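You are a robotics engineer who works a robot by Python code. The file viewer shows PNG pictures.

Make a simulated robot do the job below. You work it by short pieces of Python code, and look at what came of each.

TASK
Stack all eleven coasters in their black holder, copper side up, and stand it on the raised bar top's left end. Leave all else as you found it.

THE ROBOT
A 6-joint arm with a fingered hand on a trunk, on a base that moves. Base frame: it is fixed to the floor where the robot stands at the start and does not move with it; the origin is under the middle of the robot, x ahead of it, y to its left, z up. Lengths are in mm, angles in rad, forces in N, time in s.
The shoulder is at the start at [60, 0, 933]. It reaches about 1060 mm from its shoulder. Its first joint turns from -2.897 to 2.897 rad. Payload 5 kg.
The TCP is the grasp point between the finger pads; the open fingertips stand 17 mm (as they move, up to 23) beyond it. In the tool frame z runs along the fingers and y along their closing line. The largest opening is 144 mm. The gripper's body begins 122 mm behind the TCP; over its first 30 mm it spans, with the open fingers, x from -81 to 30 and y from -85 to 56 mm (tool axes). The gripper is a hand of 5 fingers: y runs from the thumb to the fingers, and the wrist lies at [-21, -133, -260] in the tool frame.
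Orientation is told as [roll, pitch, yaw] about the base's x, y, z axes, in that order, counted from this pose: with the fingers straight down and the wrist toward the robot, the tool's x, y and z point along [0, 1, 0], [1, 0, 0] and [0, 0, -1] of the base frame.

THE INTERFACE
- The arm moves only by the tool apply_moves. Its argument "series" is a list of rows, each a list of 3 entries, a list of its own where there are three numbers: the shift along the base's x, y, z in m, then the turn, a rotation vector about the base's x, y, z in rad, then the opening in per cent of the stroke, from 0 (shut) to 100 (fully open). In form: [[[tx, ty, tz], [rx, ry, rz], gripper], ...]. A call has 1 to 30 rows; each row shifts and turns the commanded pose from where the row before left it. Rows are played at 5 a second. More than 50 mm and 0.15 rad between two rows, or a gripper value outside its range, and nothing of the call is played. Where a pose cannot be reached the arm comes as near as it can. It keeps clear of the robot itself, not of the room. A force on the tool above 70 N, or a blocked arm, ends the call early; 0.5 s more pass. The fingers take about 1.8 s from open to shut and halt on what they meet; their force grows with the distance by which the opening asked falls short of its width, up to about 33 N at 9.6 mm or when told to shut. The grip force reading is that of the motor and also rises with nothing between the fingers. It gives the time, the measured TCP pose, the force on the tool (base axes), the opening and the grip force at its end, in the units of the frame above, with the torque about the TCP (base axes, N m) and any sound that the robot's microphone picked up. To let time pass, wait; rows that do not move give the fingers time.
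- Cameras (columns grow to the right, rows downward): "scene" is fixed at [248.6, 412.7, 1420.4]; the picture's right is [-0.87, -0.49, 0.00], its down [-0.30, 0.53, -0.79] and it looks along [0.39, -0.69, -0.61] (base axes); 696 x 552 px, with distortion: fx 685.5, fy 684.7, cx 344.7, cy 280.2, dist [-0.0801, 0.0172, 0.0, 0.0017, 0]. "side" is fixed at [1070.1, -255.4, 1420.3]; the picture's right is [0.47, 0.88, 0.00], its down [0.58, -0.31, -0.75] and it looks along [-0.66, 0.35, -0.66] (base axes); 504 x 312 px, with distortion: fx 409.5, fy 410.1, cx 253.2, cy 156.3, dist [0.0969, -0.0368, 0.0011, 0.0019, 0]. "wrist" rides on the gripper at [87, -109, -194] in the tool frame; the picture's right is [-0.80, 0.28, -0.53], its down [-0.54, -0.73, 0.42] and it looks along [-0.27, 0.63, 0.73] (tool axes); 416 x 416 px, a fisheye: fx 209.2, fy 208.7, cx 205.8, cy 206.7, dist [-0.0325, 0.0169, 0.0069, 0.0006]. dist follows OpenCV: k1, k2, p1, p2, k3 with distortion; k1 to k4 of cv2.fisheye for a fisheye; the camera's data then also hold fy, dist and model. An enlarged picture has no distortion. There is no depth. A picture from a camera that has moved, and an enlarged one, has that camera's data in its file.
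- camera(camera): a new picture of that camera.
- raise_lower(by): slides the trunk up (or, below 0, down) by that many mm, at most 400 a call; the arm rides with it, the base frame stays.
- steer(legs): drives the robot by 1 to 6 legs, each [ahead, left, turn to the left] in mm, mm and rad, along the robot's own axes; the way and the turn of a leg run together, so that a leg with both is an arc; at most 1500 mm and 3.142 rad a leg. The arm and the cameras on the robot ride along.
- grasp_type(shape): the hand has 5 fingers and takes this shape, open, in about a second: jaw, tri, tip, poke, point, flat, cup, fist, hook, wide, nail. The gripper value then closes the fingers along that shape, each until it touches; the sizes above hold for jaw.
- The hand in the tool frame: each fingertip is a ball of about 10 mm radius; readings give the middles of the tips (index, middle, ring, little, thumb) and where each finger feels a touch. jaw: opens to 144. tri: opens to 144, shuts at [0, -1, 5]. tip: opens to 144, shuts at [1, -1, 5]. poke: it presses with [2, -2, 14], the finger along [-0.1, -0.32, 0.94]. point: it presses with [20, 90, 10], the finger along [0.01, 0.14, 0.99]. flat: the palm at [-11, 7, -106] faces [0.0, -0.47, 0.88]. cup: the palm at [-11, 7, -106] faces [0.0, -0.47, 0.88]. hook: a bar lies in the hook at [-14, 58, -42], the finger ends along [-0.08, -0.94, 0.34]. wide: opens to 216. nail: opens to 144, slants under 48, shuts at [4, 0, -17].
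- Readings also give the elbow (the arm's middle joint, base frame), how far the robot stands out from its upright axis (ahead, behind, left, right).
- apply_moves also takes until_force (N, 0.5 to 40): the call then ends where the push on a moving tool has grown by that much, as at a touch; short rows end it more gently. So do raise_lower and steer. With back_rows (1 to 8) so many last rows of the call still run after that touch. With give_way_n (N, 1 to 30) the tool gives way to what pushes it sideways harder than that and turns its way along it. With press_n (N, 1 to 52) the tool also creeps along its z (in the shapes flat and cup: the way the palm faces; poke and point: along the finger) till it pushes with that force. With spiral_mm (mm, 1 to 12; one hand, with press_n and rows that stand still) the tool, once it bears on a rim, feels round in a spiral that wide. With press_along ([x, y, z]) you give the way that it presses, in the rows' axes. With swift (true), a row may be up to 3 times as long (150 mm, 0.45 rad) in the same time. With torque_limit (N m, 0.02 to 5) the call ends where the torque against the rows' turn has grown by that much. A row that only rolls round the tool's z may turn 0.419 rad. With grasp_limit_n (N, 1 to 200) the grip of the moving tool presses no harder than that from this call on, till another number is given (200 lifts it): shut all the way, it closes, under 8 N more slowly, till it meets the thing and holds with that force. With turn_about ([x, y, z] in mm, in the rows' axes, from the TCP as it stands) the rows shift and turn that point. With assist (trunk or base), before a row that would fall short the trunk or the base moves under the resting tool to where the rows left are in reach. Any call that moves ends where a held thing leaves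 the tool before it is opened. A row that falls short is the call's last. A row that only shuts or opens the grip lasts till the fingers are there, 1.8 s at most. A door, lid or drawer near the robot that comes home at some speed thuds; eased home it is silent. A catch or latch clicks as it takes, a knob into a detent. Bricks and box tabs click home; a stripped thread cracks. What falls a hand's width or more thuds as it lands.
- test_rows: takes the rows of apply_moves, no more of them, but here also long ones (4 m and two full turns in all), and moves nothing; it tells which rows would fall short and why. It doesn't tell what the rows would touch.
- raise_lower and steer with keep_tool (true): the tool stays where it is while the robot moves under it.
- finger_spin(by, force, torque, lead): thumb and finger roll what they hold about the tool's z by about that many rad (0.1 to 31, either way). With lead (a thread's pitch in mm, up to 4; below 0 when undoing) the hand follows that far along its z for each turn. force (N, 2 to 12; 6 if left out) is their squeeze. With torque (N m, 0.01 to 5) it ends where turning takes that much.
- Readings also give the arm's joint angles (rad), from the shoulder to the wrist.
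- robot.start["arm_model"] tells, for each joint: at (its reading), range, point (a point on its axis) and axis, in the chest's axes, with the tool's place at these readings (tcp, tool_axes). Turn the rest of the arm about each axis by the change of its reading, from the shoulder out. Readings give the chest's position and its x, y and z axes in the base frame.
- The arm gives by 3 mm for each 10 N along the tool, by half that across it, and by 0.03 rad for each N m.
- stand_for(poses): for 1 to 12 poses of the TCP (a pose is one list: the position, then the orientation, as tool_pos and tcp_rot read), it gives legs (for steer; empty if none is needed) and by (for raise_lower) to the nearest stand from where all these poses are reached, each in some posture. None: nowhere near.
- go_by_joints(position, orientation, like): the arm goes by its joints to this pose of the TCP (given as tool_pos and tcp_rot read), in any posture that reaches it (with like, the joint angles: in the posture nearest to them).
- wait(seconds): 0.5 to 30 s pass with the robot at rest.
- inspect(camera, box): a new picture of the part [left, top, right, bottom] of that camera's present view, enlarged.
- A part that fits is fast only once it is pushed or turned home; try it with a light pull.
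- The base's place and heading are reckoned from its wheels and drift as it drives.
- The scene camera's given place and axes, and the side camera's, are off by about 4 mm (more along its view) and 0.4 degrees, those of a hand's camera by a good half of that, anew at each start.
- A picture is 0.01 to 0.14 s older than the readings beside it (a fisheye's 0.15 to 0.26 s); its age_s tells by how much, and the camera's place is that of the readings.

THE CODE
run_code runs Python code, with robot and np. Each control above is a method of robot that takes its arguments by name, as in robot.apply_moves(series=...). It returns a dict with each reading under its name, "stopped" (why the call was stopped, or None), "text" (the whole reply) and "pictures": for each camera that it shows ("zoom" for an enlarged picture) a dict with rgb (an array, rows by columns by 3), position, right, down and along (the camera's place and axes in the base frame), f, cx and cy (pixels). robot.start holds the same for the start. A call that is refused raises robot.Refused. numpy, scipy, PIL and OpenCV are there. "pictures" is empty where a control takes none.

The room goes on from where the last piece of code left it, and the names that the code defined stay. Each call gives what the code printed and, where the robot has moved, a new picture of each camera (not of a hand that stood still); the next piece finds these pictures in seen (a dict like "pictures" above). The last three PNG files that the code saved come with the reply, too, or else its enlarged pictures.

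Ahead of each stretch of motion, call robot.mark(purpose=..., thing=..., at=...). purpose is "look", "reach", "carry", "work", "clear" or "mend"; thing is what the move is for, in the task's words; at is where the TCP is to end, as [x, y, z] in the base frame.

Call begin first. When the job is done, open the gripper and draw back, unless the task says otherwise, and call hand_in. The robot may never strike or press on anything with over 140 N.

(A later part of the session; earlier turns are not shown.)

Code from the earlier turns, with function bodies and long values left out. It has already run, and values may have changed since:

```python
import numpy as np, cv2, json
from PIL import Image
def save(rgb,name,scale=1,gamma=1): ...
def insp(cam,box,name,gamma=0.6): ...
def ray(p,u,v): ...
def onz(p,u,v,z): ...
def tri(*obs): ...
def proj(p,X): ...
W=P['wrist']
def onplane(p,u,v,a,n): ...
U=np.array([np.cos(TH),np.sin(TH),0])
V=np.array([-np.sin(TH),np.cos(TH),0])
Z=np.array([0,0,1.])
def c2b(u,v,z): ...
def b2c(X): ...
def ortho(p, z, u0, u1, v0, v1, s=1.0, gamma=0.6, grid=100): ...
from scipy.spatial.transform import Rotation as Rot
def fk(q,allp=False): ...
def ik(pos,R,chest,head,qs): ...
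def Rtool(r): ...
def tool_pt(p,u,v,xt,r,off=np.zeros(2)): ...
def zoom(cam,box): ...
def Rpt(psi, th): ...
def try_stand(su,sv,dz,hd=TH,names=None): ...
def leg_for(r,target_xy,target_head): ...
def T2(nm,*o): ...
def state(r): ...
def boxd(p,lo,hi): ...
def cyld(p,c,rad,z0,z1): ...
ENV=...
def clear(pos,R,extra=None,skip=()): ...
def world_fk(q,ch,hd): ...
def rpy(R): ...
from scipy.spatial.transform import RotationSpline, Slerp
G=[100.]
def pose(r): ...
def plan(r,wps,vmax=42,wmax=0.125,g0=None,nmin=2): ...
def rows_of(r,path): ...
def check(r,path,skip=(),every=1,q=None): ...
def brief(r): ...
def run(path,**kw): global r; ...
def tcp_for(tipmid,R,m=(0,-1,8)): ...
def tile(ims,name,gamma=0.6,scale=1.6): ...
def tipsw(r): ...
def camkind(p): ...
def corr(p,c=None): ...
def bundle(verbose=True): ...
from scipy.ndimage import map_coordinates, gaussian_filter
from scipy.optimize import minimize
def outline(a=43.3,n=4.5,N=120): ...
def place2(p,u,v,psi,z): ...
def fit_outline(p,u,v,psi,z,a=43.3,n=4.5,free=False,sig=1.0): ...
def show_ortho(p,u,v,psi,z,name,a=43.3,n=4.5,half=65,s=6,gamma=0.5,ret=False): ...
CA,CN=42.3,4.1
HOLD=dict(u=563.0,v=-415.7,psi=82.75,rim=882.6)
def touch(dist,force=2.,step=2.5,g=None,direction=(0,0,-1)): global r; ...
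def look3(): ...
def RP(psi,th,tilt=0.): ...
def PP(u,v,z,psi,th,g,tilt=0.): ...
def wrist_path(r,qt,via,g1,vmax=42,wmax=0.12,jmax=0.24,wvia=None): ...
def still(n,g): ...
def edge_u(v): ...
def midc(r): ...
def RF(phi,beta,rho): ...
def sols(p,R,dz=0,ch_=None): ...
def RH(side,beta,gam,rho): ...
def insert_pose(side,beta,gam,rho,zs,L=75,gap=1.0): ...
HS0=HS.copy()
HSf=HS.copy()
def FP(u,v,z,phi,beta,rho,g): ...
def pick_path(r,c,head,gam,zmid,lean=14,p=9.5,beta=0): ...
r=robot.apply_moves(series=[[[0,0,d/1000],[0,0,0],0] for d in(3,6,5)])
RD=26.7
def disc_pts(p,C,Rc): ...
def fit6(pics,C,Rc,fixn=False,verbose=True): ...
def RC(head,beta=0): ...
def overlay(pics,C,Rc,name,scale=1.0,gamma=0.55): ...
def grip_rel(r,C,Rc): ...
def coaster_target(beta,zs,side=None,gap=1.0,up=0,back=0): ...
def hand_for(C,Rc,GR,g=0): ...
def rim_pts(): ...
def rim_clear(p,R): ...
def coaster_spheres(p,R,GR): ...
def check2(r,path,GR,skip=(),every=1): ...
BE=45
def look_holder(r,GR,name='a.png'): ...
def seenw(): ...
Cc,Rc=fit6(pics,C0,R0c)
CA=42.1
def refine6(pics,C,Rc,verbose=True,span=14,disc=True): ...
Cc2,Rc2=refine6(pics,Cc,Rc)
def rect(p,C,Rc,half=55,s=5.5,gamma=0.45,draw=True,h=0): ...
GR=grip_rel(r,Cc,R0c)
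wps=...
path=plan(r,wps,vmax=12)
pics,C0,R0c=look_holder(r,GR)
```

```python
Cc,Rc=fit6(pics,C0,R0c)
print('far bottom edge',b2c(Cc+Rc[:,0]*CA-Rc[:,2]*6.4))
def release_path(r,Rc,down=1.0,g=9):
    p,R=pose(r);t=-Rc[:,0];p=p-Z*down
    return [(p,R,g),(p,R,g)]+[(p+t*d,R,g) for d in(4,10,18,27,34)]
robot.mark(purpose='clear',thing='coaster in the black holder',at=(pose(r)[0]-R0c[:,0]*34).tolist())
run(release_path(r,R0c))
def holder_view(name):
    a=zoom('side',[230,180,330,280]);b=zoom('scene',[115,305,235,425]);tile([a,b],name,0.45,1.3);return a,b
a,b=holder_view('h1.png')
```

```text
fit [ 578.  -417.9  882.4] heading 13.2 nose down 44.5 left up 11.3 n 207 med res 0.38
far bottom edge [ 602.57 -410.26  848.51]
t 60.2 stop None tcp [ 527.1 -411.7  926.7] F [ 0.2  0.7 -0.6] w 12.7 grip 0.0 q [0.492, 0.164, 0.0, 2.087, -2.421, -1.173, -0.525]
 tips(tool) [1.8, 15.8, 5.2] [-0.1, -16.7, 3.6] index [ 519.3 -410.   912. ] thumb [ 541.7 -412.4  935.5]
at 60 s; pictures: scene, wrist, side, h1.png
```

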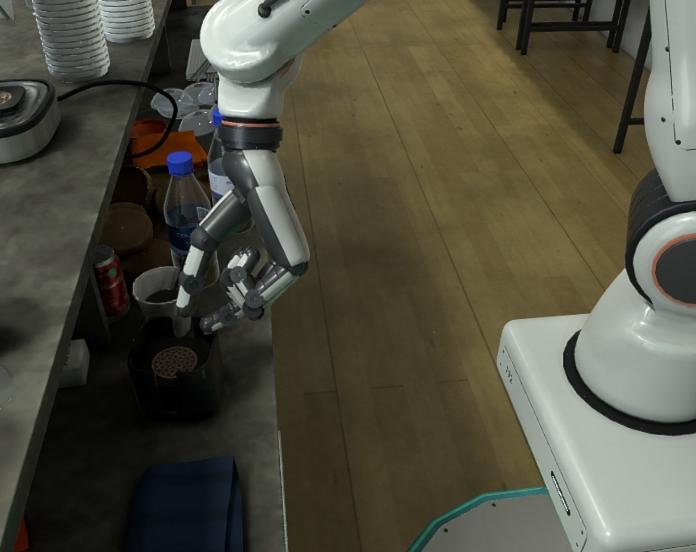

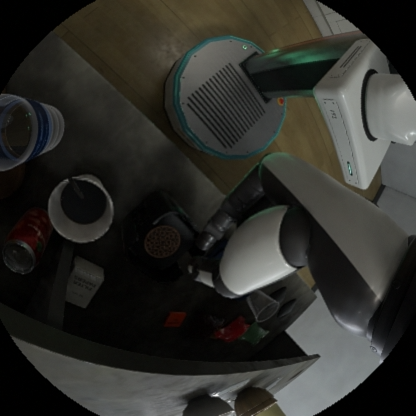

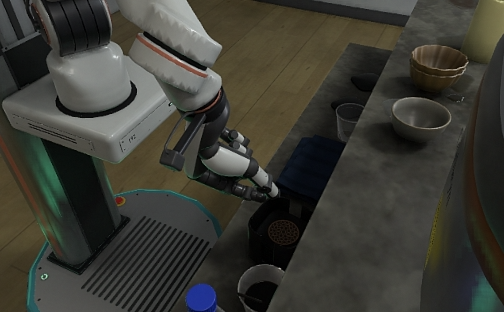

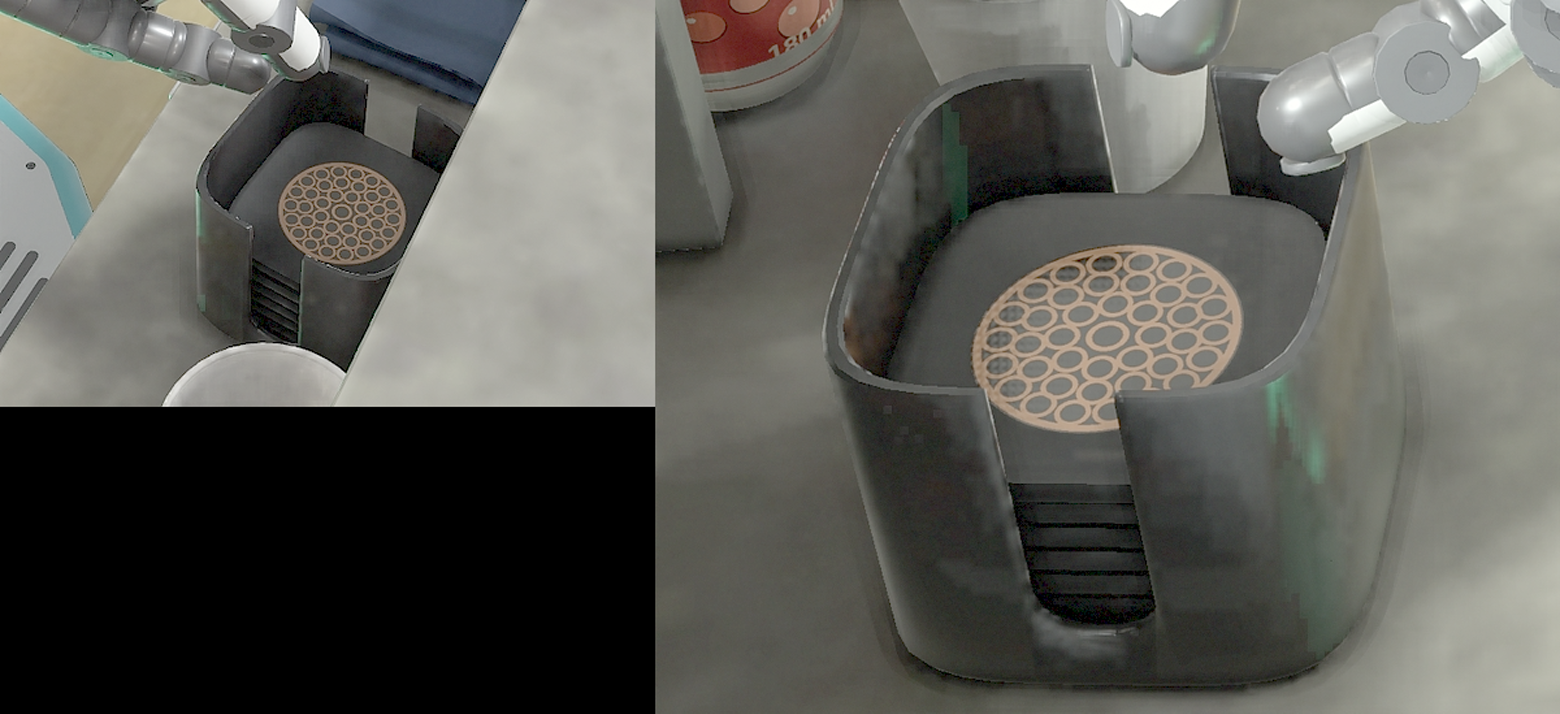

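```python
def holder_state(a,b,zs):
    C,_=fit6([a,b],c2b(HOLD['u'],HOLD['v'],zs),RC(HOLD['psi']-90))
    return C
holder_state(a,b,852.7)
print('slot corners now',b2c(onz(corr(b),(985-655)/1.3,390/1.3,882.6)),b2c(onz(corr(b),(1120-655)/1.3,394/1.3,882.6)),b2c(onz(corr(b),(1091-655)/1.3,66/1.3,882.6)),b2c(onz(corr(b),(1212-655)/1.3,69/1.3,882.6)))
ENV['bowl']=('c',(717,-285),43,1019,1068)
HS=HS0.copy();HS[:7,1]=[56,-57,54,52,43,-56,-52]
for th in(45,50,55,60):
    P_=PP(871,-306.5,1031,80.5,th,64,0.5);print(th,sols(P_[0],P_[1]),clear(P_[0],P_[1],skip=('bar',)),clear(P_[0],P_[1],skip=('bowl',)),b2c(P_[0]+P_[1]@np.array([87,-116,-205])))
path=plan(r,[(c2b(535,-415,1010),RF(22,42,165),25),PP(650,-400,1115,95,50,50),PP(800,-330,1105,84,52,64),PP(871,-306.5,1062,80.5,52,68)])
check(r,path)
print(robot.test_rows(series=rows_of(r,path))['text'])
```

```text
fit [ 566.8 -414.9  853.3] heading -6.5 nose down 1.1 left up 1.0 n 175 med res 0.29
slot corners now [ 581.56 -371.08  882.6 ] [ 556.4 -367.2  882.6] [ 569.47 -463.94  882.6 ] [ 544.7  -460.24  882.6 ]
45 [array([ 0.2 ,  0.61,  1.34,  0.85,  0.9 , -2.78]), array([ 0.2 ,  0.61,  1.34, -1.82, -0.9 ,  0.84])] [('bowl', (38, 7)), ('glass', (84, 1)), ('bowl2', (84, 4))] [('bar', (0, 0)), ('glass', (84, 1)), ('bowl2', (84, 4))] [ 644.74 -384.46 1118.97]
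50 [array([ 0.2 ,  0.58,  1.43,  1.02,  0.83, -2.96]), array([ 0.2 ,  0.58,  1.43, -1.69, -0.83,  0.62])] [('bowl', (28, 20)), ('bowl2', (80, 4)), ('glass', (84, 1))] [('bar', (-1, 0)), ('bowl2', (80, 4)), ('glass', (84, 1))] [ 638.02 -383.5  1100.32]
55 [array([ 0.21,  0.55,  1.52, -1.53, -0.79,  0.38])] [('bowl', (17, 20)), ('bowl2', (77, 4)), ('glass', (84, 1))] [('bar', (-1, 0)), ('bowl2', (77, 4)), ('glass', (84, 1))] [ 632.94 -382.82 1081.14]
60 [array([0.21, 0.54, 1.59, 1.38, 0.78, 2.88]), array([ 0.21,  0.54,  1.59, -1.35, -0.78,  0.15])] [('bowl', (6, 20)), ('bowl2', (74, 17)), ('glass', (84, 1))] [('bar', (-1, 0)), ('bowl2', (74, 17)), ('glass', (84, 1))] [ 629.52 -382.42 1061.59]
0 [ 529. -413.  949.] [ 0.48  0.11  2.08 -2.45 -1.2  -0.5 ] 0.0 [('holder', (26, 0)), ('bar', (49, 1)), ('counter', (96, 0))]
1 [ 532. -414.  991.] [ 0.46  0.03  2.06 -2.48 -1.25 -0.45] 0.0 [('bar', (47, 1)), ('holder', (59, 0)), ('cup', (129, 0))]
2 [ 541. -415. 1031.] [ 0.45  0.01  1.98 -2.45 -1.36 -0.35] 0.0 [('bar', (57, 1)), ('holder', (96, 0)), ('bowl', (133, 1))]
3 [ 550. -414. 1052.] [ 0.47  0.03  1.91 -2.36 -1.47 -0.23] 0.0 [('bar', (68, 1)), ('holder', (118, 0)), ('bowl', (133, 1))]
4 [ 556. -414. 1065.] [ 0.49  0.06  1.86 -2.27 -1.55 -0.13] 0.0 [('bar', (76, 1)), ('holder', (133, 0)), ('bowl', (136, 1))]
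5 [ 561. -413. 1074.] [ 0.52  0.08  1.83 -2.18 -1.6  -0.03] 0.0 [('bar', (81, 1)), ('bowl', (140, 1)), ('holder', (145, 0))]
6 [ 566. -412. 1082.] [ 0.54  0.1   1.8  -2.1  -1.65  0.06] 0.0 [('bar', (85, 1)), ('bowl', (143, 1)), ('holder', (155, 0))]
7 [ 572. -412. 1089.] [ 0.55  0.11  1.79 -2.02 -1.68  0.15] 0.0 [('bar', (87, 0)), ('bowl', (145, 0)), ('holder', (166, 0))]
8 [ 578. -411. 1095.] [ 0.57  0.12  1.78 -1.94 -1.7   0.24] 0.0 [('bar', (83, 0)), ('bowl', (135, 0)), ('holder', (175, 0))]
9 [ 584. -410. 1100.] [ 0.59  0.13  1.77 -1.87 -1.71  0.32] 0.0 [('bar', (80, 0)), ('bowl', (124, 0)), ('mbase', (179, 1))]
10 [ 591. -409. 1105.] [ 0.6   0.14  1.77 -1.81 -1.7   0.39] 0.0 [('bar', (78, 0)), ('bowl', (113, 0)), ('mbase', (175, 1))]
11 [ 599. -407. 1109.] [ 0.61  0.15  1.78 -1.75 -1.68  0.46] 0.0 [('bar', (77, 0)), ('bowl', (101, 0)), ('mbase', (172, 1))]
12 [ 609. -406. 1113.] [ 0.61  0.15  1.79 -1.69 -1.65  0.52] 0.0 [('bar', (78, 0)), ('bowl', (89, 0)), ('mbase', (168, 1))]
13 [ 623. -403. 1116.] [ 0.6   0.15  1.8  -1.64 -1.59  0.57] 0.0 [('bowl', (76, 0)), ('bar', (80, 0)), ('mbase', (164, 1))]
14 [ 645. -400. 1118.] [ 0.58  0.17  1.81 -1.6  -1.5   0.61] 0.0 [('bowl', (58, 0)), ('bar', (84, 0)), ('mbase', (158, 1))]
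15 [ 683. -384. 1117.] [ 0.51  0.2   1.78 -1.6  -1.36  0.61] 0.0 [('bowl', (37, 0)), ('bar', (83, 1)), ('bowl2', (152, 0))]
16 [ 720. -365. 1115.] [ 0.43  0.23  1.74 -1.62 -1.23  0.61] 0.0 [('bowl', (33, 0)), ('bar', (81, 0)), ('bowl2', (131, 0))]
17 [ 757. -346. 1112.] [ 0.36  0.28  1.68 -1.64 -1.11  0.61] 0.0 [('bowl', (31, 0)), ('bar', (78, 0)), ('bowl2', (115, 2))]
18 [ 794. -329. 1108.] [ 0.3   0.35  1.61 -1.66 -1.01  0.63] 0.0 [('bowl', (43, 2)), ('bar', (74, 0)), ('bowl2', (101, 3))]
19 [ 830. -316. 1093.] [ 0.25  0.43  1.53 -1.68 -0.92  0.63] 0.0 [('bowl', (52, 3)), ('bar', (59, 0)), ('bowl2', (91, 4))]
20 [ 856. -308. 1074.] [ 0.22  0.5   1.47 -1.68 -0.86  0.62] 0.0 [('bar', (40, 0)), ('bowl', (55, 7)), ('bowl2', (81, 4))]
21 [ 867. -305. 1065.] [ 0.21  0.54  1.44 -1.68 -0.84  0.62] 0.0 [('bar', (31, 0)), ('bowl', (50, 7)), ('bowl2', (80, 4))]
every row is in reach
fingertips at the last pose, as now bent (base frame): [[878.0, 283.0, 1060.0], [837.0, 239.0, 1120.0], [845.0, 237.0, 1144.0], [849.0, 238.0, 1162.0], [892.0, 253.0, 1062.0]]
at 60 s; pictures: scene, wrist, side
```

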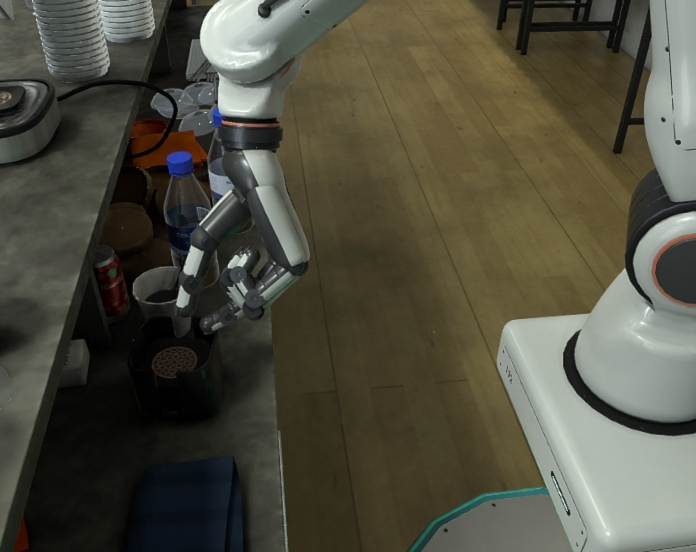

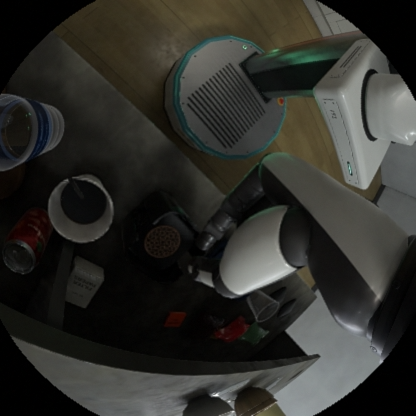

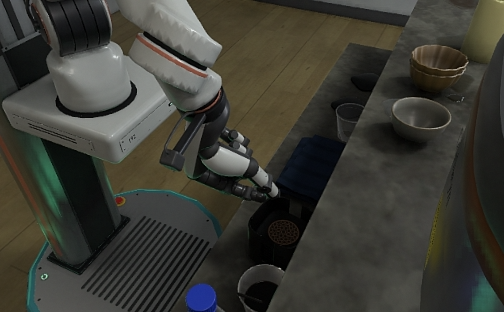

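```python
def sl(Ra,Rb,t): return Slerp([0,1],Rot.from_matrix([Ra,Rb]))(t).as_matrix()
end=PP(871,-306.5,1060,80.5,50,68);Ra=pose(r)[1]
path=plan(r,[(c2b(545,-418,1030),sl(Ra,end[1],0.25),25),(c2b(650,-410,1110),sl(Ra,end[1],0.6),48),(c2b(800,-345,1100),sl(Ra,end[1],0.92),66),end])
check(r,path)
t=robot.test_rows(series=rows_of(r,path))['text'];print(t)
assert t.startswith('every')
robot.mark(purpose='reach',thing='far coaster on the bar top',at=PP(871,-306.5,1032,80.5,50,68)[0].tolist())
run(path)
c=zoom('wrist',[135,180,255,320]);save(c['rgb'],'c.png',2,0.6)
Cb,Rb=fit6([c],c2b(871,-306.5,1026.4),RC(-9.5),fixn=True)
Image.fromarray(rect(c,c2b(871,-306.5,1026.4),RC(-9.5))).save('r1.png')
```

```text
0 [ 528. -413.  946.] [ 0.51  0.14  2.07 -2.37 -1.24 -0.46] 0.0 [('holder', (25, 0)), ('bar', (50, 1)), ('counter', (94, 0))]
1 [ 532. -416.  980.] [ 0.54  0.11  2.03 -2.29 -1.34 -0.35] 0.0 [('bar', (46, 1)), ('holder', (52, 0)), ('counter', (129, 0))]
2 [ 539. -418. 1010.] [ 0.56  0.09  1.99 -2.2  -1.43 -0.23] 0.0 [('bar', (46, 1)), ('holder', (81, 0)), ('cup', (152, 0))]
3 [ 547. -418. 1035.] [ 0.57  0.08  1.95 -2.13 -1.5  -0.11] 0.0 [('bar', (54, 1)), ('holder', (107, 0)), ('bowl', (154, 1))]
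4 [ 562. -417. 1058.] [ 0.58  0.08  1.9  -2.05 -1.54  0.02] 0.0 [('bar', (64, 1)), ('holder', (133, 0)), ('bowl', (152, 1))]
5 [ 583. -416. 1080.] [ 0.57  0.1   1.84 -1.98 -1.56  0.15] 0.0 [('bar', (68, 0)), ('bowl', (130, 0)), ('holder', (158, 0))]
6 [ 609. -414. 1098.] [ 0.55  0.13  1.78 -1.92 -1.56  0.26] 0.0 [('bar', (56, 0)), ('bowl', (101, 0)), ('mbase', (165, 1))]
7 [ 637. -411. 1109.] [ 0.53  0.17  1.73 -1.88 -1.52  0.36] 0.0 [('bar', (54, 0)), ('bowl', (73, 0)), ('mbase', (155, 1))]
8 [ 665. -407. 1110.] [ 0.51  0.21  1.7  -1.84 -1.45  0.42] 0.0 [('bowl', (46, 0)), ('bar', (58, 0)), ('mbase', (148, 1))]
9 [ 696. -396. 1109.] [ 0.47  0.24  1.67 -1.81 -1.36  0.49] 0.0 [('bowl', (21, 0)), ('bar', (60, 0)), ('mbase', (150, 1))]
10 [ 729. -381. 1107.] [ 0.42  0.29  1.63 -1.78 -1.26  0.55] 0.0 [('bowl', (14, 0)), ('bar', (62, 0)), ('glass', (131, 1))]
11 [ 765. -363. 1104.] [ 0.36  0.34  1.59 -1.76 -1.15  0.61] 0.0 [('bowl', (18, 0)), ('bar', (63, 0)), ('glass', (108, 1))]
12 [ 801. -345. 1100.] [ 0.31  0.39  1.53 -1.76 -1.05  0.67] 0.0 [('bowl', (35, 2)), ('bar', (62, 0)), ('glass', (91, 1))]
13 [ 834. -326. 1087.] [ 0.26  0.46  1.47 -1.75 -0.95  0.7 ] 0.0 [('bowl', (47, 3)), ('bar', (51, 0)), ('glass', (82, 1))]
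14 [ 857. -311. 1071.] [ 0.22  0.52  1.42 -1.74 -0.89  0.7 ] 0.0 [('bar', (36, 0)), ('bowl', (55, 4)), ('glass', (82, 1))]
15 [ 867. -305. 1063.] [ 0.21  0.55  1.4  -1.73 -0.86  0.7 ] 0.0 [('bar', (29, 0)), ('bowl', (51, 7)), ('bowl2', (82, 4))]
every row is in reach
fingertips at the last pose, as now bent (base frame): [[878.0, 283.0, 1058.0], [839.0, 239.0, 1120.0], [847.0, 238.0, 1144.0], [852.0, 240.0, 1161.0], [892.0, 253.0, 1060.0]]
t 64.0 stop None tcp [ 869.2 -304.6 1063.2] F [-0.1  0.4  0.7] w 99.9 grip 0.1 q [0.206, 0.553, 0.0, 1.4, -1.73, -0.857, 0.696]
 tips(tool) [0.1, 57.8, 5.9] [0.1, -59.6, 4.5] index [ 883.1 -248.3 1059.3] thumb [ 862.8 -363.9 1060.2]
fit [ 872.5 -305.5 1025.7] heading -17.8 nose down -0.5 left up 0.1 n 83 med res 0.1
at 64 s; pictures: scene, wrist, side, c.png, r1.png
```

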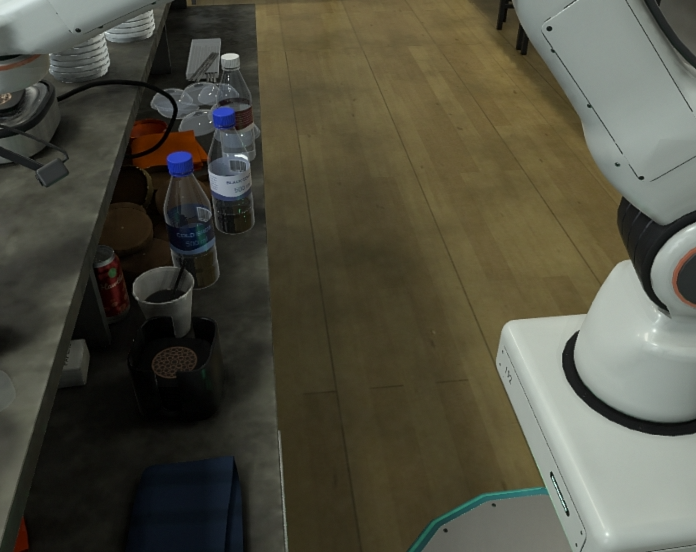

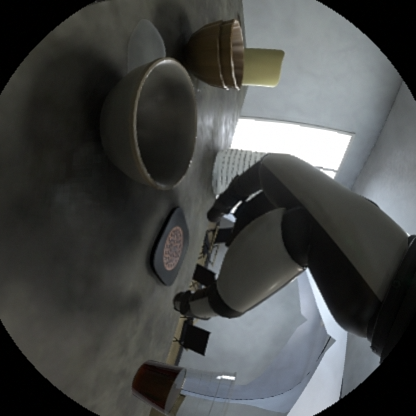

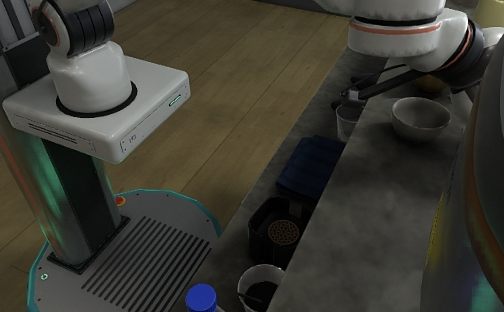

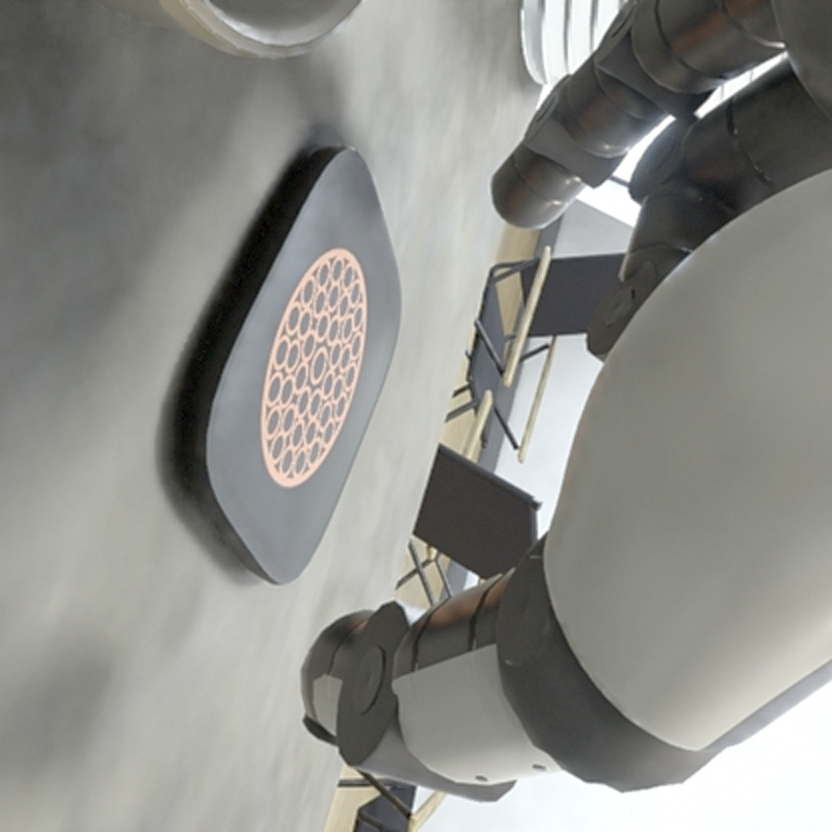

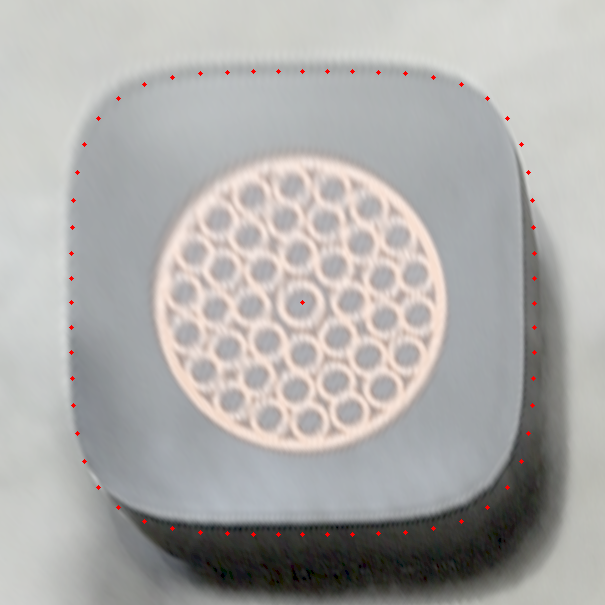

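```python
run(plan(r,[PP(872,-306,1033.5,80.5,50,64,0.3)],vmax=20))
r=robot.apply_moves(series=still(2,64)+still(4,0),press_n=3,press_along=[0,0,-1],grasp_limit_n=3.5);G[0]=0;brief(r);m=midc(r);print(m)
z=m[2]
path=plan(r,[PP(850,-365,z,81,50,0,0.3),PP(790,-422,z,83,50,0,0.3),PP(720,-438,z,85,50,0,0.3),PP(646.5,-440,z,86,50,0,0.3)],vmax=24,wmax=0.08)
check(r,path,every=2,skip=('bar',))
c=zoom('wrist',[150,185,260,325]);save(c['rgb'],'c.png',2,0.6)
```

```text
t 65.1 stop None tcp [ 867.8 -305.3 1036.2] F [-0.2  0.5  0.2] w 88.7 grip 0.1 q [0.204, 0.572, 0.0, 1.433, -1.689, -0.827, 0.614]
 tips(tool) [0.0, 53.4, 5.6] [0.4, -54.6, 5.5] index [ 880.9 -253.4 1032.2] thumb [ 862.7 -359.8 1032.8]
t 67.4 stop None tcp [ 868.  -305.  1033.6] F [1.1 0.7 2. ] w 78.0 grip 3.6 q [0.204, 0.578, 0.0, 1.436, -1.679, -0.827, 0.604]
 tips(tool) [-1.0, 48.0, 6.0] [-0.6, -50.8, 5.4] index [ 881.1 -258.6 1030.3] thumb [ 864.2 -355.9 1030.9]
 > mean force: [-0.13, 0.39, 1.99]
 > touch: [[3.1, 44.8, 11.8], -, -, -, [4.5, -45.9, 9.5]]
[ 871.92 -306.71 1030.45]
0 [ 865. -317. 1034.] [ 0.23  0.58  1.43 -1.67 -0.85  0.6 ] 0.0 [('bowl', (25, 4)), ('glass', (73, 1)), ('bowl2', (91, 4))]
2 [ 848. -360. 1034.] [ 0.3   0.57  1.45 -1.66 -0.93  0.59] 0.0 [('bowl', (16, 4)), ('glass', (49, 1)), ('mhead', (114, 32))]
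4 [ 820. -396. 1034.] [ 0.38  0.54  1.5  -1.64 -1.02  0.56] 0.0 [('bowl', (19, 4)), ('glass', (53, 1)), ('mhead', (100, 32))]
6 [ 782. -422. 1034.] [ 0.45  0.48  1.58 -1.61 -1.1   0.51] 0.0 [('bowl', (30, 3)), ('glass', (85, 1)), ('mhead', (112, 32))]
8 [ 738. -434. 1034.] [ 0.51  0.41  1.7  -1.59 -1.17  0.46] 0.0 [('bowl', (38, 3)), ('mbase', (101, 1)), ('b1', (107, 25))]
10 [ 692. -438. 1034.] [ 0.56  0.32  1.82 -1.57 -1.22  0.41] 0.0 [('bowl', (45, 0)), ('mbase', (103, 1)), ('b1', (119, 25))]
12 [ 651. -439. 1034.] [ 0.61  0.24  1.93 -1.57 -1.27  0.37] 0.0 [('bowl', (60, 0)), ('mbase', (120, 1)), ('b1', (127, 5))]
13 [ 642. -439. 1034.] [ 0.62  0.22  1.96 -1.57 -1.27  0.37] 0.0 [('bowl', (65, 0)), ('b1', (124, 5)), ('mbase', (125, 1))]
at 67 s; pictures: scene, wrist, side, c.png
```

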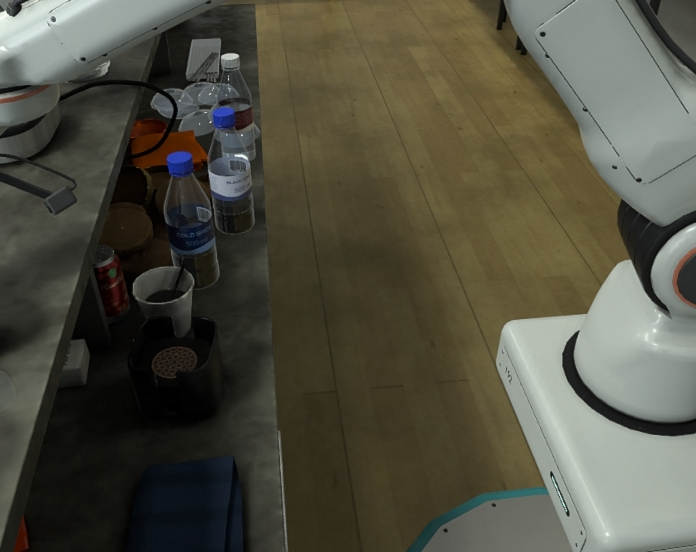

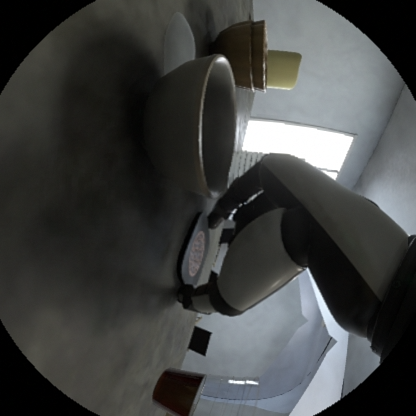

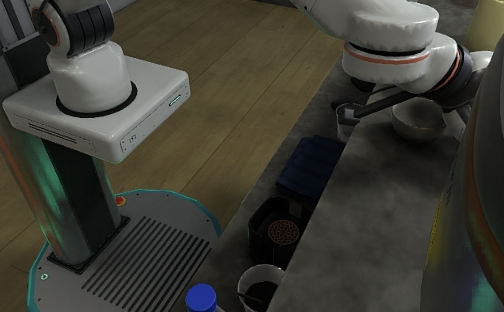

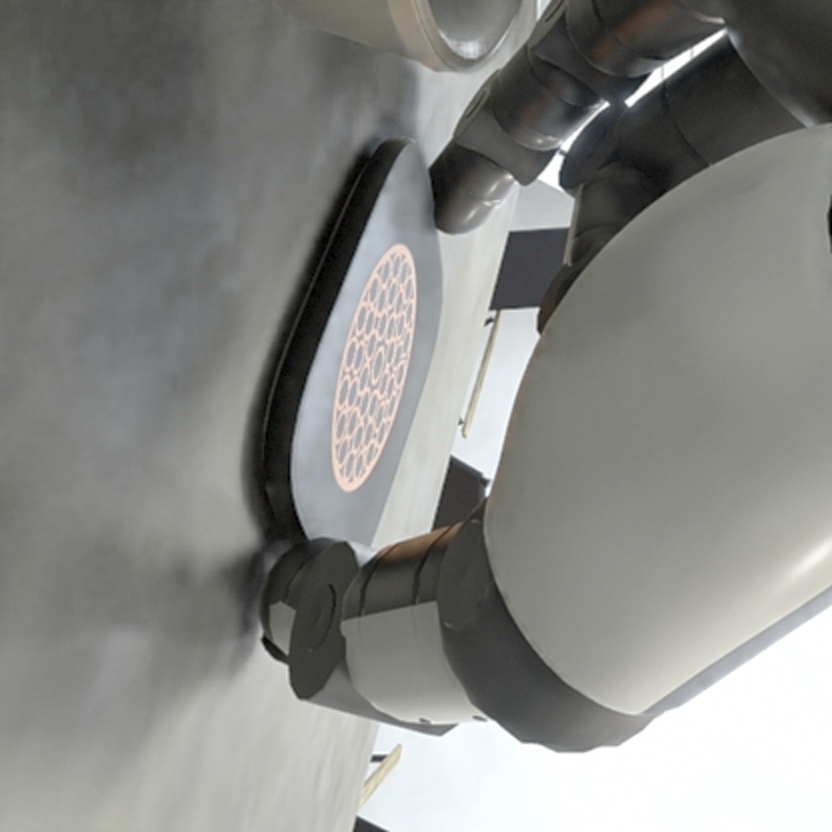

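```python
def minclear(r,path,skip=(),GRr=None):
    ch,hd,q=state(r);best=(999,);emax=0
    for i,(P_,R_,g) in enumerate(path):
        q,e=ik(P_,R_,ch,hd,q);_,_,arm=world_fk(q,ch,hd);emax=max(emax,e)
        if GRr is not None: arm=np.vstack([arm,coaster_spheres(P_,R_,GRr)])
        k,(d,j)=clear(P_,R_,arm,skip)[0]
        if d<best[0]: best=(d,k,j,i)
    print('min clearance',best,'ik err',round(emax,1),'end q',q[[0,1,3,4,5,6]].round(2));return best[0]
path=plan(r,[PP(860,-370,z,81,50,0,0.3),PP(800,-430,z,83,50,0,0.3),PP(725,-440,z,85,50,0,0.3),PP(646.5,-440,z,86,50,0,0.3)],vmax=22,wmax=0.08)
assert minclear(r,path,skip=('bar',))>20
robot.mark(purpose='carry',thing='far coaster, slid to the bar top\'s edge',at=path[-1][0].tolist())
run(path,press_n=3.5,press_along=[0,0,-1]);print(midc(r))
a=zoom('side',[270,135,380,235]);b=zoom('scene',[20,180,140,285])
m=midc(r);Cb,Rb=fit6([a,b],c2b(m[0],m[1],1026.4),RC(-4),fixn=True)
Image.fromarray(np.hstack([rect(p_,Cb,RC(-4)) for p_ in(a,b)])).save('r2.png')
```

```text
min clearance (20, 'bowl', 4, 2) ik err 0.0 end q [ 0.62  0.22  1.96 -1.57 -1.27  0.37]
Traceback (most recent call last):
  File "code64", line 11, in <module>
    assert minclear(r,path,skip=('bar',))>20
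           ^^^^^^^^^^^^^^^^^^^^^^^^^^^^^^^^^
AssertionError
at 67 s; pictures: none, as the robot has not moved
```

```python
robot.mark(purpose='carry',thing='far coaster, slid to the bar top\'s edge',at=path[-1][0].tolist())
run(path,press_n=3.5,press_along=[0,0,-1]);print(midc(r))
a=zoom('side',[270,135,380,235]);b=zoom('scene',[20,180,140,285])
m=midc(r);Cb,Rb=fit6([a,b],c2b(m[0],m[1],1026.4),RC(-4),fixn=True)
Image.fromarray(np.hstack([rect(p_,Cb,RC(-4)) for p_ in(a,b)])).save('r2.png')
```

```text
t 71.1 stop None tcp [ 642.2 -438.  1034.3] F [0.5 0.4 5.1] w 76.8 grip 3.6 q [0.621, 0.216, 0.0, 1.963, -1.559, -1.269, 0.367]
 tips(tool) [-1.3, 46.9, 6.1] [-0.6, -50.8, 5.4] index [ 651.3 -391.7 1031.3] thumb [ 642.8 -489.  1031.3]
 > touch: [[3.4, 45.7, 11.2], -, -, -, [3.0, -47.2, 10.9]]
[ 646.2  -439.34 1031.12]
fit [ 646.7 -439.8 1026.9] heading -2.0 nose down 0.0 left up 0.0 n 125 med res 0.42
at 71 s; pictures: scene, wrist, side, r2.png
```

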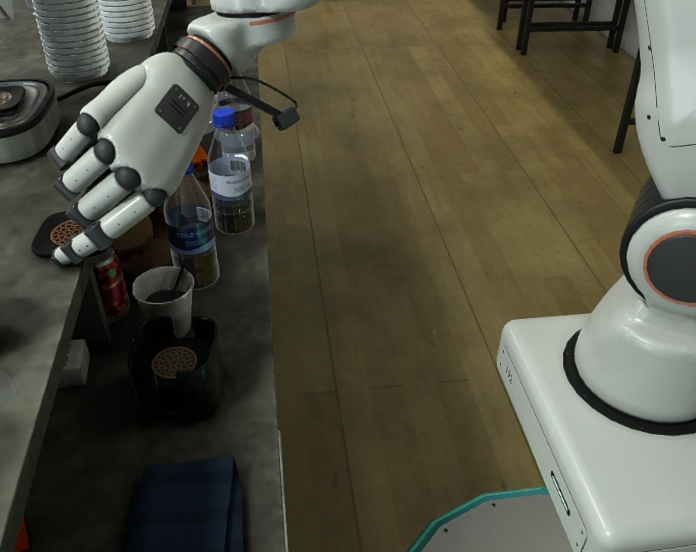

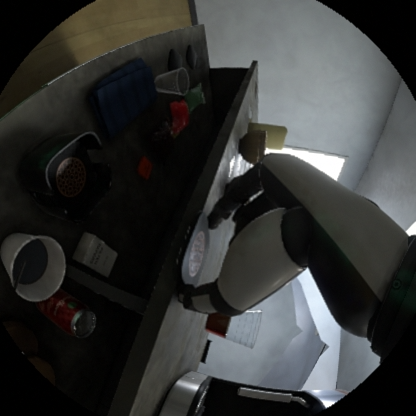

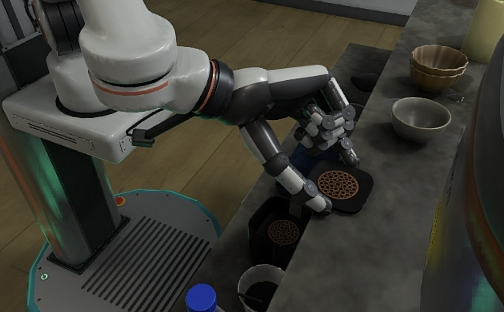

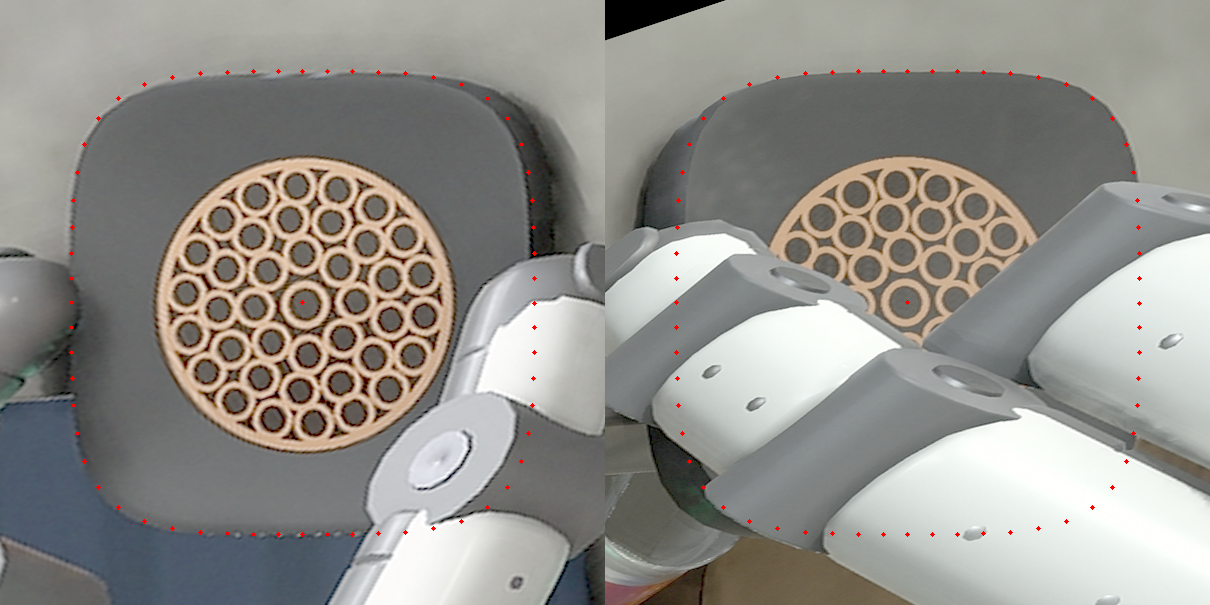

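```python
def HSw(w):
    t=np.clip((w-4)/(100-4),0,1.4);A_=HSf[:7];B_=np.array([[0,58.5,6,8.75],[0,-60,4,11],[3,56,-16,10.5],[5,53,-48,12],[9,43,-111,15],[0,-58,-26,13],[0,-54,-70,17]])
    s=HS0.copy();s[:7]=A_+(B_-A_)*t;return s
def coaster_gap(path,C,Rc):
    o,_=outline(CA,CN,80);pts=np.vstack([np.c_[o*k,np.full(80,h)] for k in(1,.85,.7,.5) for h in(0,-6.4)])@Rc.T+C
    out=[]
    for P_,R_,g in path:
        s=HSw(g*1.44);S_=P_+s[:,:3]@R_.T
        d=np.linalg.norm(S_[:,None]-pts[None],axis=2).min(1)-s[:,3]
        bd=boxd(b2c(S_),*ENV['bar'][1:])-s[:,3]
        out.append((round(d.min(),1),round(bd.min(),1)))
    return np.array(out).T
def pick_path(r,c,head,gam,zmid,lean=14,p=11,beta=0):
    d=np.array([np.cos(np.radians(head)),np.sin(np.radians(head))]);pin=np.array(c)-d*(CA-p);back=pin-d*7
    p0,Ra=pose(r)
    path=[(p0+[0,0,0.5],Ra,62),(p0+[0,0,1.5],Ra,64)]
    path+=plan(r,[FP(*(np.array(c)-d*18),zmid+11,head,lean*0.95,92,64),FP(*back,zmid+7,head+2,lean*0.8,103,63),FP(*back,zmid+2,head+gam*0.6,beta+(lean-beta)*0.4,142,48),FP(*pin,zmid+0.8,head+gam,beta,180,17)],g0=64,vmax=25,wmax=0.14)
    return path
path=pick_path(r,(646.7,-439.8),-4,22,1023.2,lean=40)
print(coaster_gap(path,Cb,RC(-4)));HS=HSw(60);minclear(r,path,skip=('bar',))
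t=robot.test_rows(series=rows_of(r,path))['text'];print(t)
```

```text
[[ 1.4  3.1  5.   6.3  9.   9.3 10.8 13.5 16.3 18.9 20.7 21.1 19.8 18.  15.4 12.4  9.8  8.5]
 [ 1.3  2.3  3.3  8.  17.1 18.  19.7 21.9 24.3 26.6 26.7 24.6 21.3 17.5 13.4  9.4  6.4  5.1]]
min clearance (81, 'bowl', 9, 0) ik err 0.0 end q [ 0.63  0.06  2.34 -1.45 -0.82 -1.93]
every row is in reach
fingertips at the last pose, as now bent (base frame): [[756.0, 11.0, 975.0], [697.0, -48.0, 1027.0], [672.0, -44.0, 1030.0], [655.0, -41.0, 1032.0], [755.0, 10.0, 1073.0]]
at 71 s; pictures: scene, wrist, side
```

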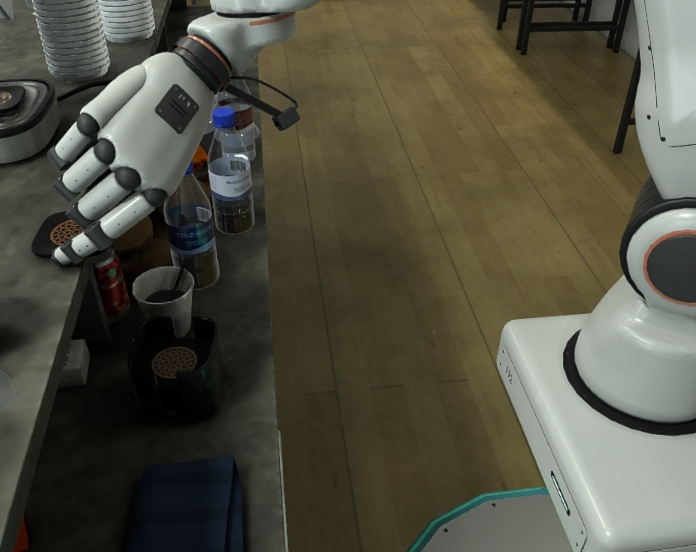

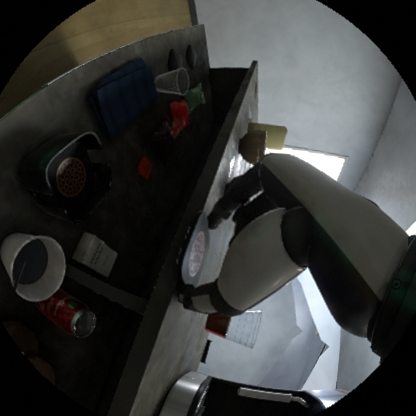

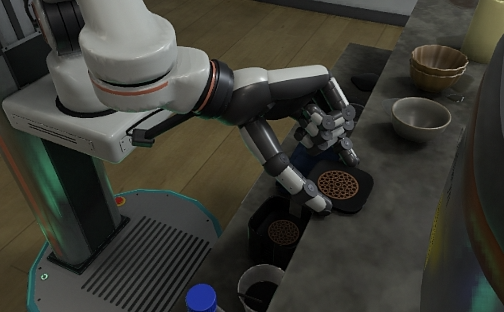

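```python
robot.mark(purpose='reach',thing='second coaster at the bar top\'s edge',at=path[-1][0].tolist())
tgt=path[-1]
run([(p_+[0,0,1.],R_,g) for p_,R_,g in path])
err=b2c(pose(r)[0]-tgt[0]);print('err',err)
assert r['stopped'] is None and np.abs(err).max()<5
r=robot.apply_moves(series=rows_of(r,[(tgt[0],tgt[1],17)])+still(3,0),grasp_limit_n=10);G[0]=0;brief(r)
assert 2<r['width']<8
robot.mark(purpose='carry',thing='second coaster to the black holder',at=hand_for(*coaster_target(45,853.3),GR)[0].tolist())
r=robot.apply_moves(series=[[[0,0,d/1000],[0,0,0],0] for d in(3,6,5)]);brief(r)
c=zoom('wrist',[120,190,260,330]);b=zoom('scene',[20,170,150,285]);a=zoom('side',[270,135,380,225])
Cc,Rc=fit6([a,b,c],c2b(646.5,-440,1041),RC(-4,-2))
Image.fromarray(np.hstack([rect(p_,Cc,Rc) for p_ in(a,b,c)])).save('r3.png')
```

```text
t 75.8 stop None tcp [ 610.  -439.8 1024.3] F [ 0.4 -0.1  0.1] w 27.1 grip 3.3 q [0.628, 0.059, 0.0, 2.34, -1.449, -0.805, -1.936]
 tips(tool) [0.7, 20.9, 5.6] [1.2, -23.9, 4.1] index [ 615.5 -438.9 1003.4] thumb [ 614.3 -439.5 1048.2]
err [-0.9 -0.6  0.3]
t 78.1 stop None tcp [ 612.2 -440.5 1024.2] F [ 0.7 -0.1  0.1] w 2.0 grip 10.2 q [0.635, 0.068, 0.0, 2.337, -1.435, -0.826, -1.943]
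 tips(tool) [2.0, 7.9, 5.4] [0.1, -13.3, 3.9] index [ 618.  -440.7 1016.3] thumb [ 615.9 -439.4 1037.5]
 > mean force: [-0.14, -0.2, -0.27]
 > touch: [[2.4, 1.4, 5.8], -, -, -, [-0.7, -5.2, 4.0]]
Traceback (most recent call last):
  File "code67", line 8, in <module>
    assert 2<r['width']<8
           ^^^^^^^^^^^^^^
AssertionError
at 78 s; pictures: scene, wrist, side
```

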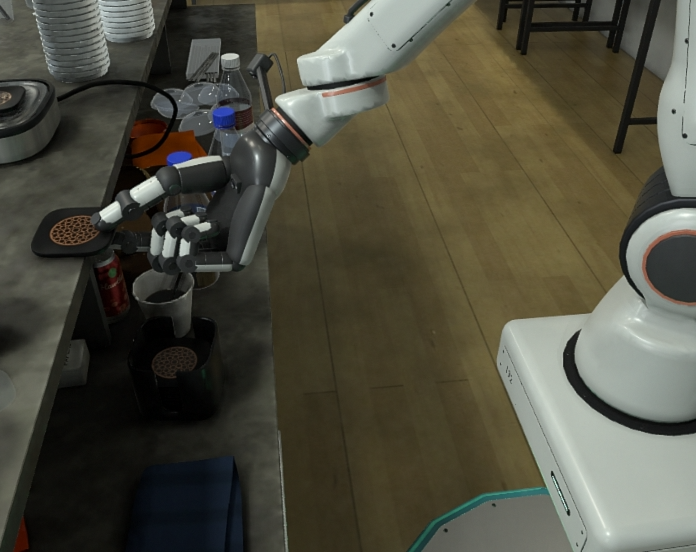

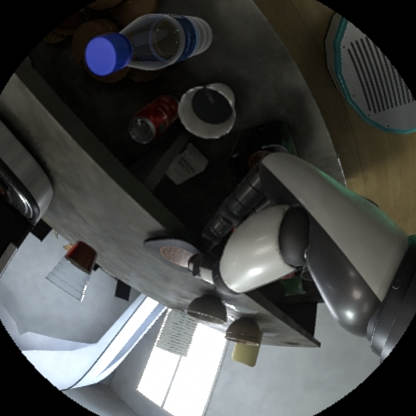

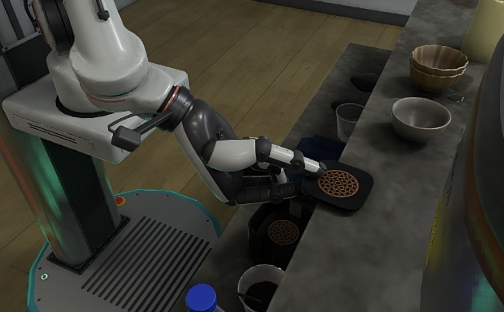

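```python
c=zoom('wrist',[120,190,260,330]);b=zoom('scene',[20,180,150,295]);a=zoom('side',[270,140,380,230])
Cc,Rc=fit6([a,b,c],c2b(646.5,-440,1028),RC(-4,0))
GRA=GR;GR=grip_rel(r,Cc,RC(-4,-2));print(GR)
HS=HSw(4);BE=43;ZS=853.3
p,R=pose(r)
wps=[(p+[0,0,14],R,0),hand_for(c2b(590,-430,1049),RC(-6,5),GR),hand_for(c2b(566,-420,1010),RC(-7,24),GR),hand_for(*coaster_target(BE,ZS,up=40,back=1.5),GR)]
path=plan(r,wps,vmax=30,wmax=0.11);check2(r,path,GR,skip=('holder',),every=1)
print(rim_clear(*hand_for(*coaster_target(BE,ZS),GR)[:2]))
```

```text
fit [ 646.9 -440.5 1028.5] heading -4.5 nose down -1.2 left up -2.4 n 215 med res 0.39
(array([10.75, -4.12, 32.98]), array([[ 0.38, -0.93, -0.01],
       [-0.03,  0.  , -1.  ],
       [ 0.93,  0.38, -0.03]]))
0 [ 611. -440. 1040.] [ 0.64  0.03  2.33 -1.49 -0.83 -1.87] 0.0 [('bar', (8, 0)), ('bowl', (82, 36)), ('cup', (122, 4))]
1 [ 583. -435. 1047.] [ 0.66 -0.07  2.38 -1.61 -0.84 -1.73] 0.0 [('bar', (22, 48)), ('bowl', (90, 35)), ('cup', (137, 3))]
2 [ 555. -429. 1049.] [ 0.66 -0.16  2.42 -1.78 -0.85 -1.54] 0.0 [('bar', (19, 34)), ('bowl', (101, 35)), ('b1', (148, 45))]
3 [ 543. -424. 1044.] [ 0.64 -0.19  2.39 -1.97 -0.87 -1.29] 0.0 [('bar', (14, 34)), ('bowl', (106, 35)), ('b1', (148, 46))]
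4 [ 536. -421. 1034.] [ 0.61 -0.18  2.35 -2.12 -0.92 -1.08] 0.0 [('bar', (20, 34)), ('bowl', (110, 35)), ('cup', (145, 47))]
5 [ 533. -419. 1022.] [ 0.58 -0.14  2.29 -2.23 -0.98 -0.9 ] 0.0 [('bar', (26, 34)), ('bowl', (115, 35)), ('cup', (128, 47))]
6 [ 534. -417. 1005.] [ 0.54 -0.08  2.22 -2.32 -1.04 -0.75] 0.0 [('bar', (38, 34)), ('cup', (106, 47)), ('bowl', (123, 35))]
7 [ 539. -417.  980.] [ 0.51  0.01  2.15 -2.38 -1.09 -0.63] 0.0 [('bar', (61, 35)), ('cup', (80, 47)), ('counter', (133, 33))]
8 [ 545. -416.  958.] [ 0.48  0.1   2.09 -2.42 -1.13 -0.54] 0.0 [('cup', (61, 47)), ('bar', (71, 1)), ('counter', (105, 33))]
9 [ 548. -416.  948.] [ 0.47  0.14  2.06 -2.43 -1.15 -0.51] 0.0 [('cup', (54, 47)), ('bar', (69, 5)), ('counter', (93, 33))]
(np.float64(9.4), 30)
at 78 s; pictures: 175_zoom.png, 176_zoom.png, 177_zoom.png
```

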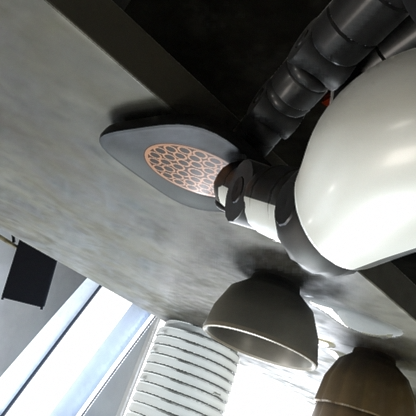

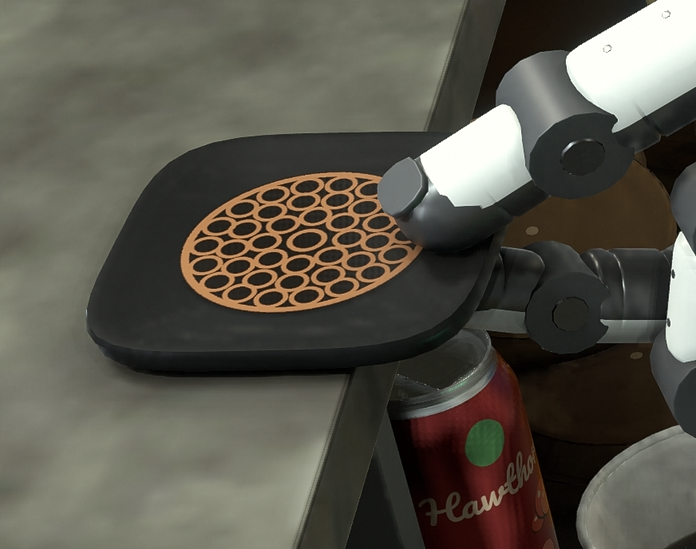

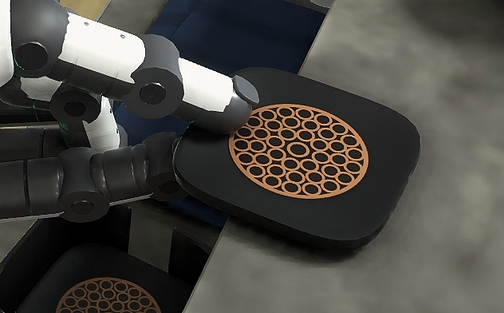

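```python
robot.mark(purpose='carry',thing='second coaster to the black holder',at=hand_for(*coaster_target(BE,ZS),GR)[0].tolist())
run(path)
def wristcam(r):
    p,R=pose(r);M=np.array([W['right'],W['down'],W['along']]).T;p0,Rs=pose(robot.start)
    q=dict(W);q['position']=p+R@Rs.T@(W['position']-p0);q['right'],q['down'],q['along']=(R@Rs.T@M).T;return q
def seenw(): return wristcam(r)
pics,C0,R0c=look_holder(r,GR)
print('expected',b2c(C0).round(1))
Cc,Rc=fit6(pics[:2],C0,R0c)
Image.fromarray(np.hstack([rect(p_,Cc,R0c) for p_ in pics])).save('r4.png')
```

```text
t 80.5 stop None tcp [ 547.3 -415.8  946.5] F [ 0.4 -0.4 -0.4] w 2.1 grip 10.4 q [0.475, 0.141, 0.0, 2.063, -2.433, -1.148, -0.513]
 tips(tool) [2.0, 7.9, 5.4] [0.1, -13.3, 3.9] index [ 545.9 -415.4  936.8] thumb [ 559.3 -416.   953.4]
 > touch: [[1.9, 0.3, 6.7], -, -, -, [0.5, -6.3, 4.8]]
expected [ 574.9 -416.8  925.1]
fit [ 575.1 -417.3  924.9] heading -8.1 nose down 44.6 left up -1.2 n 114 med res 0.3
at 81 s; pictures: scene, wrist, side, r4.png
```

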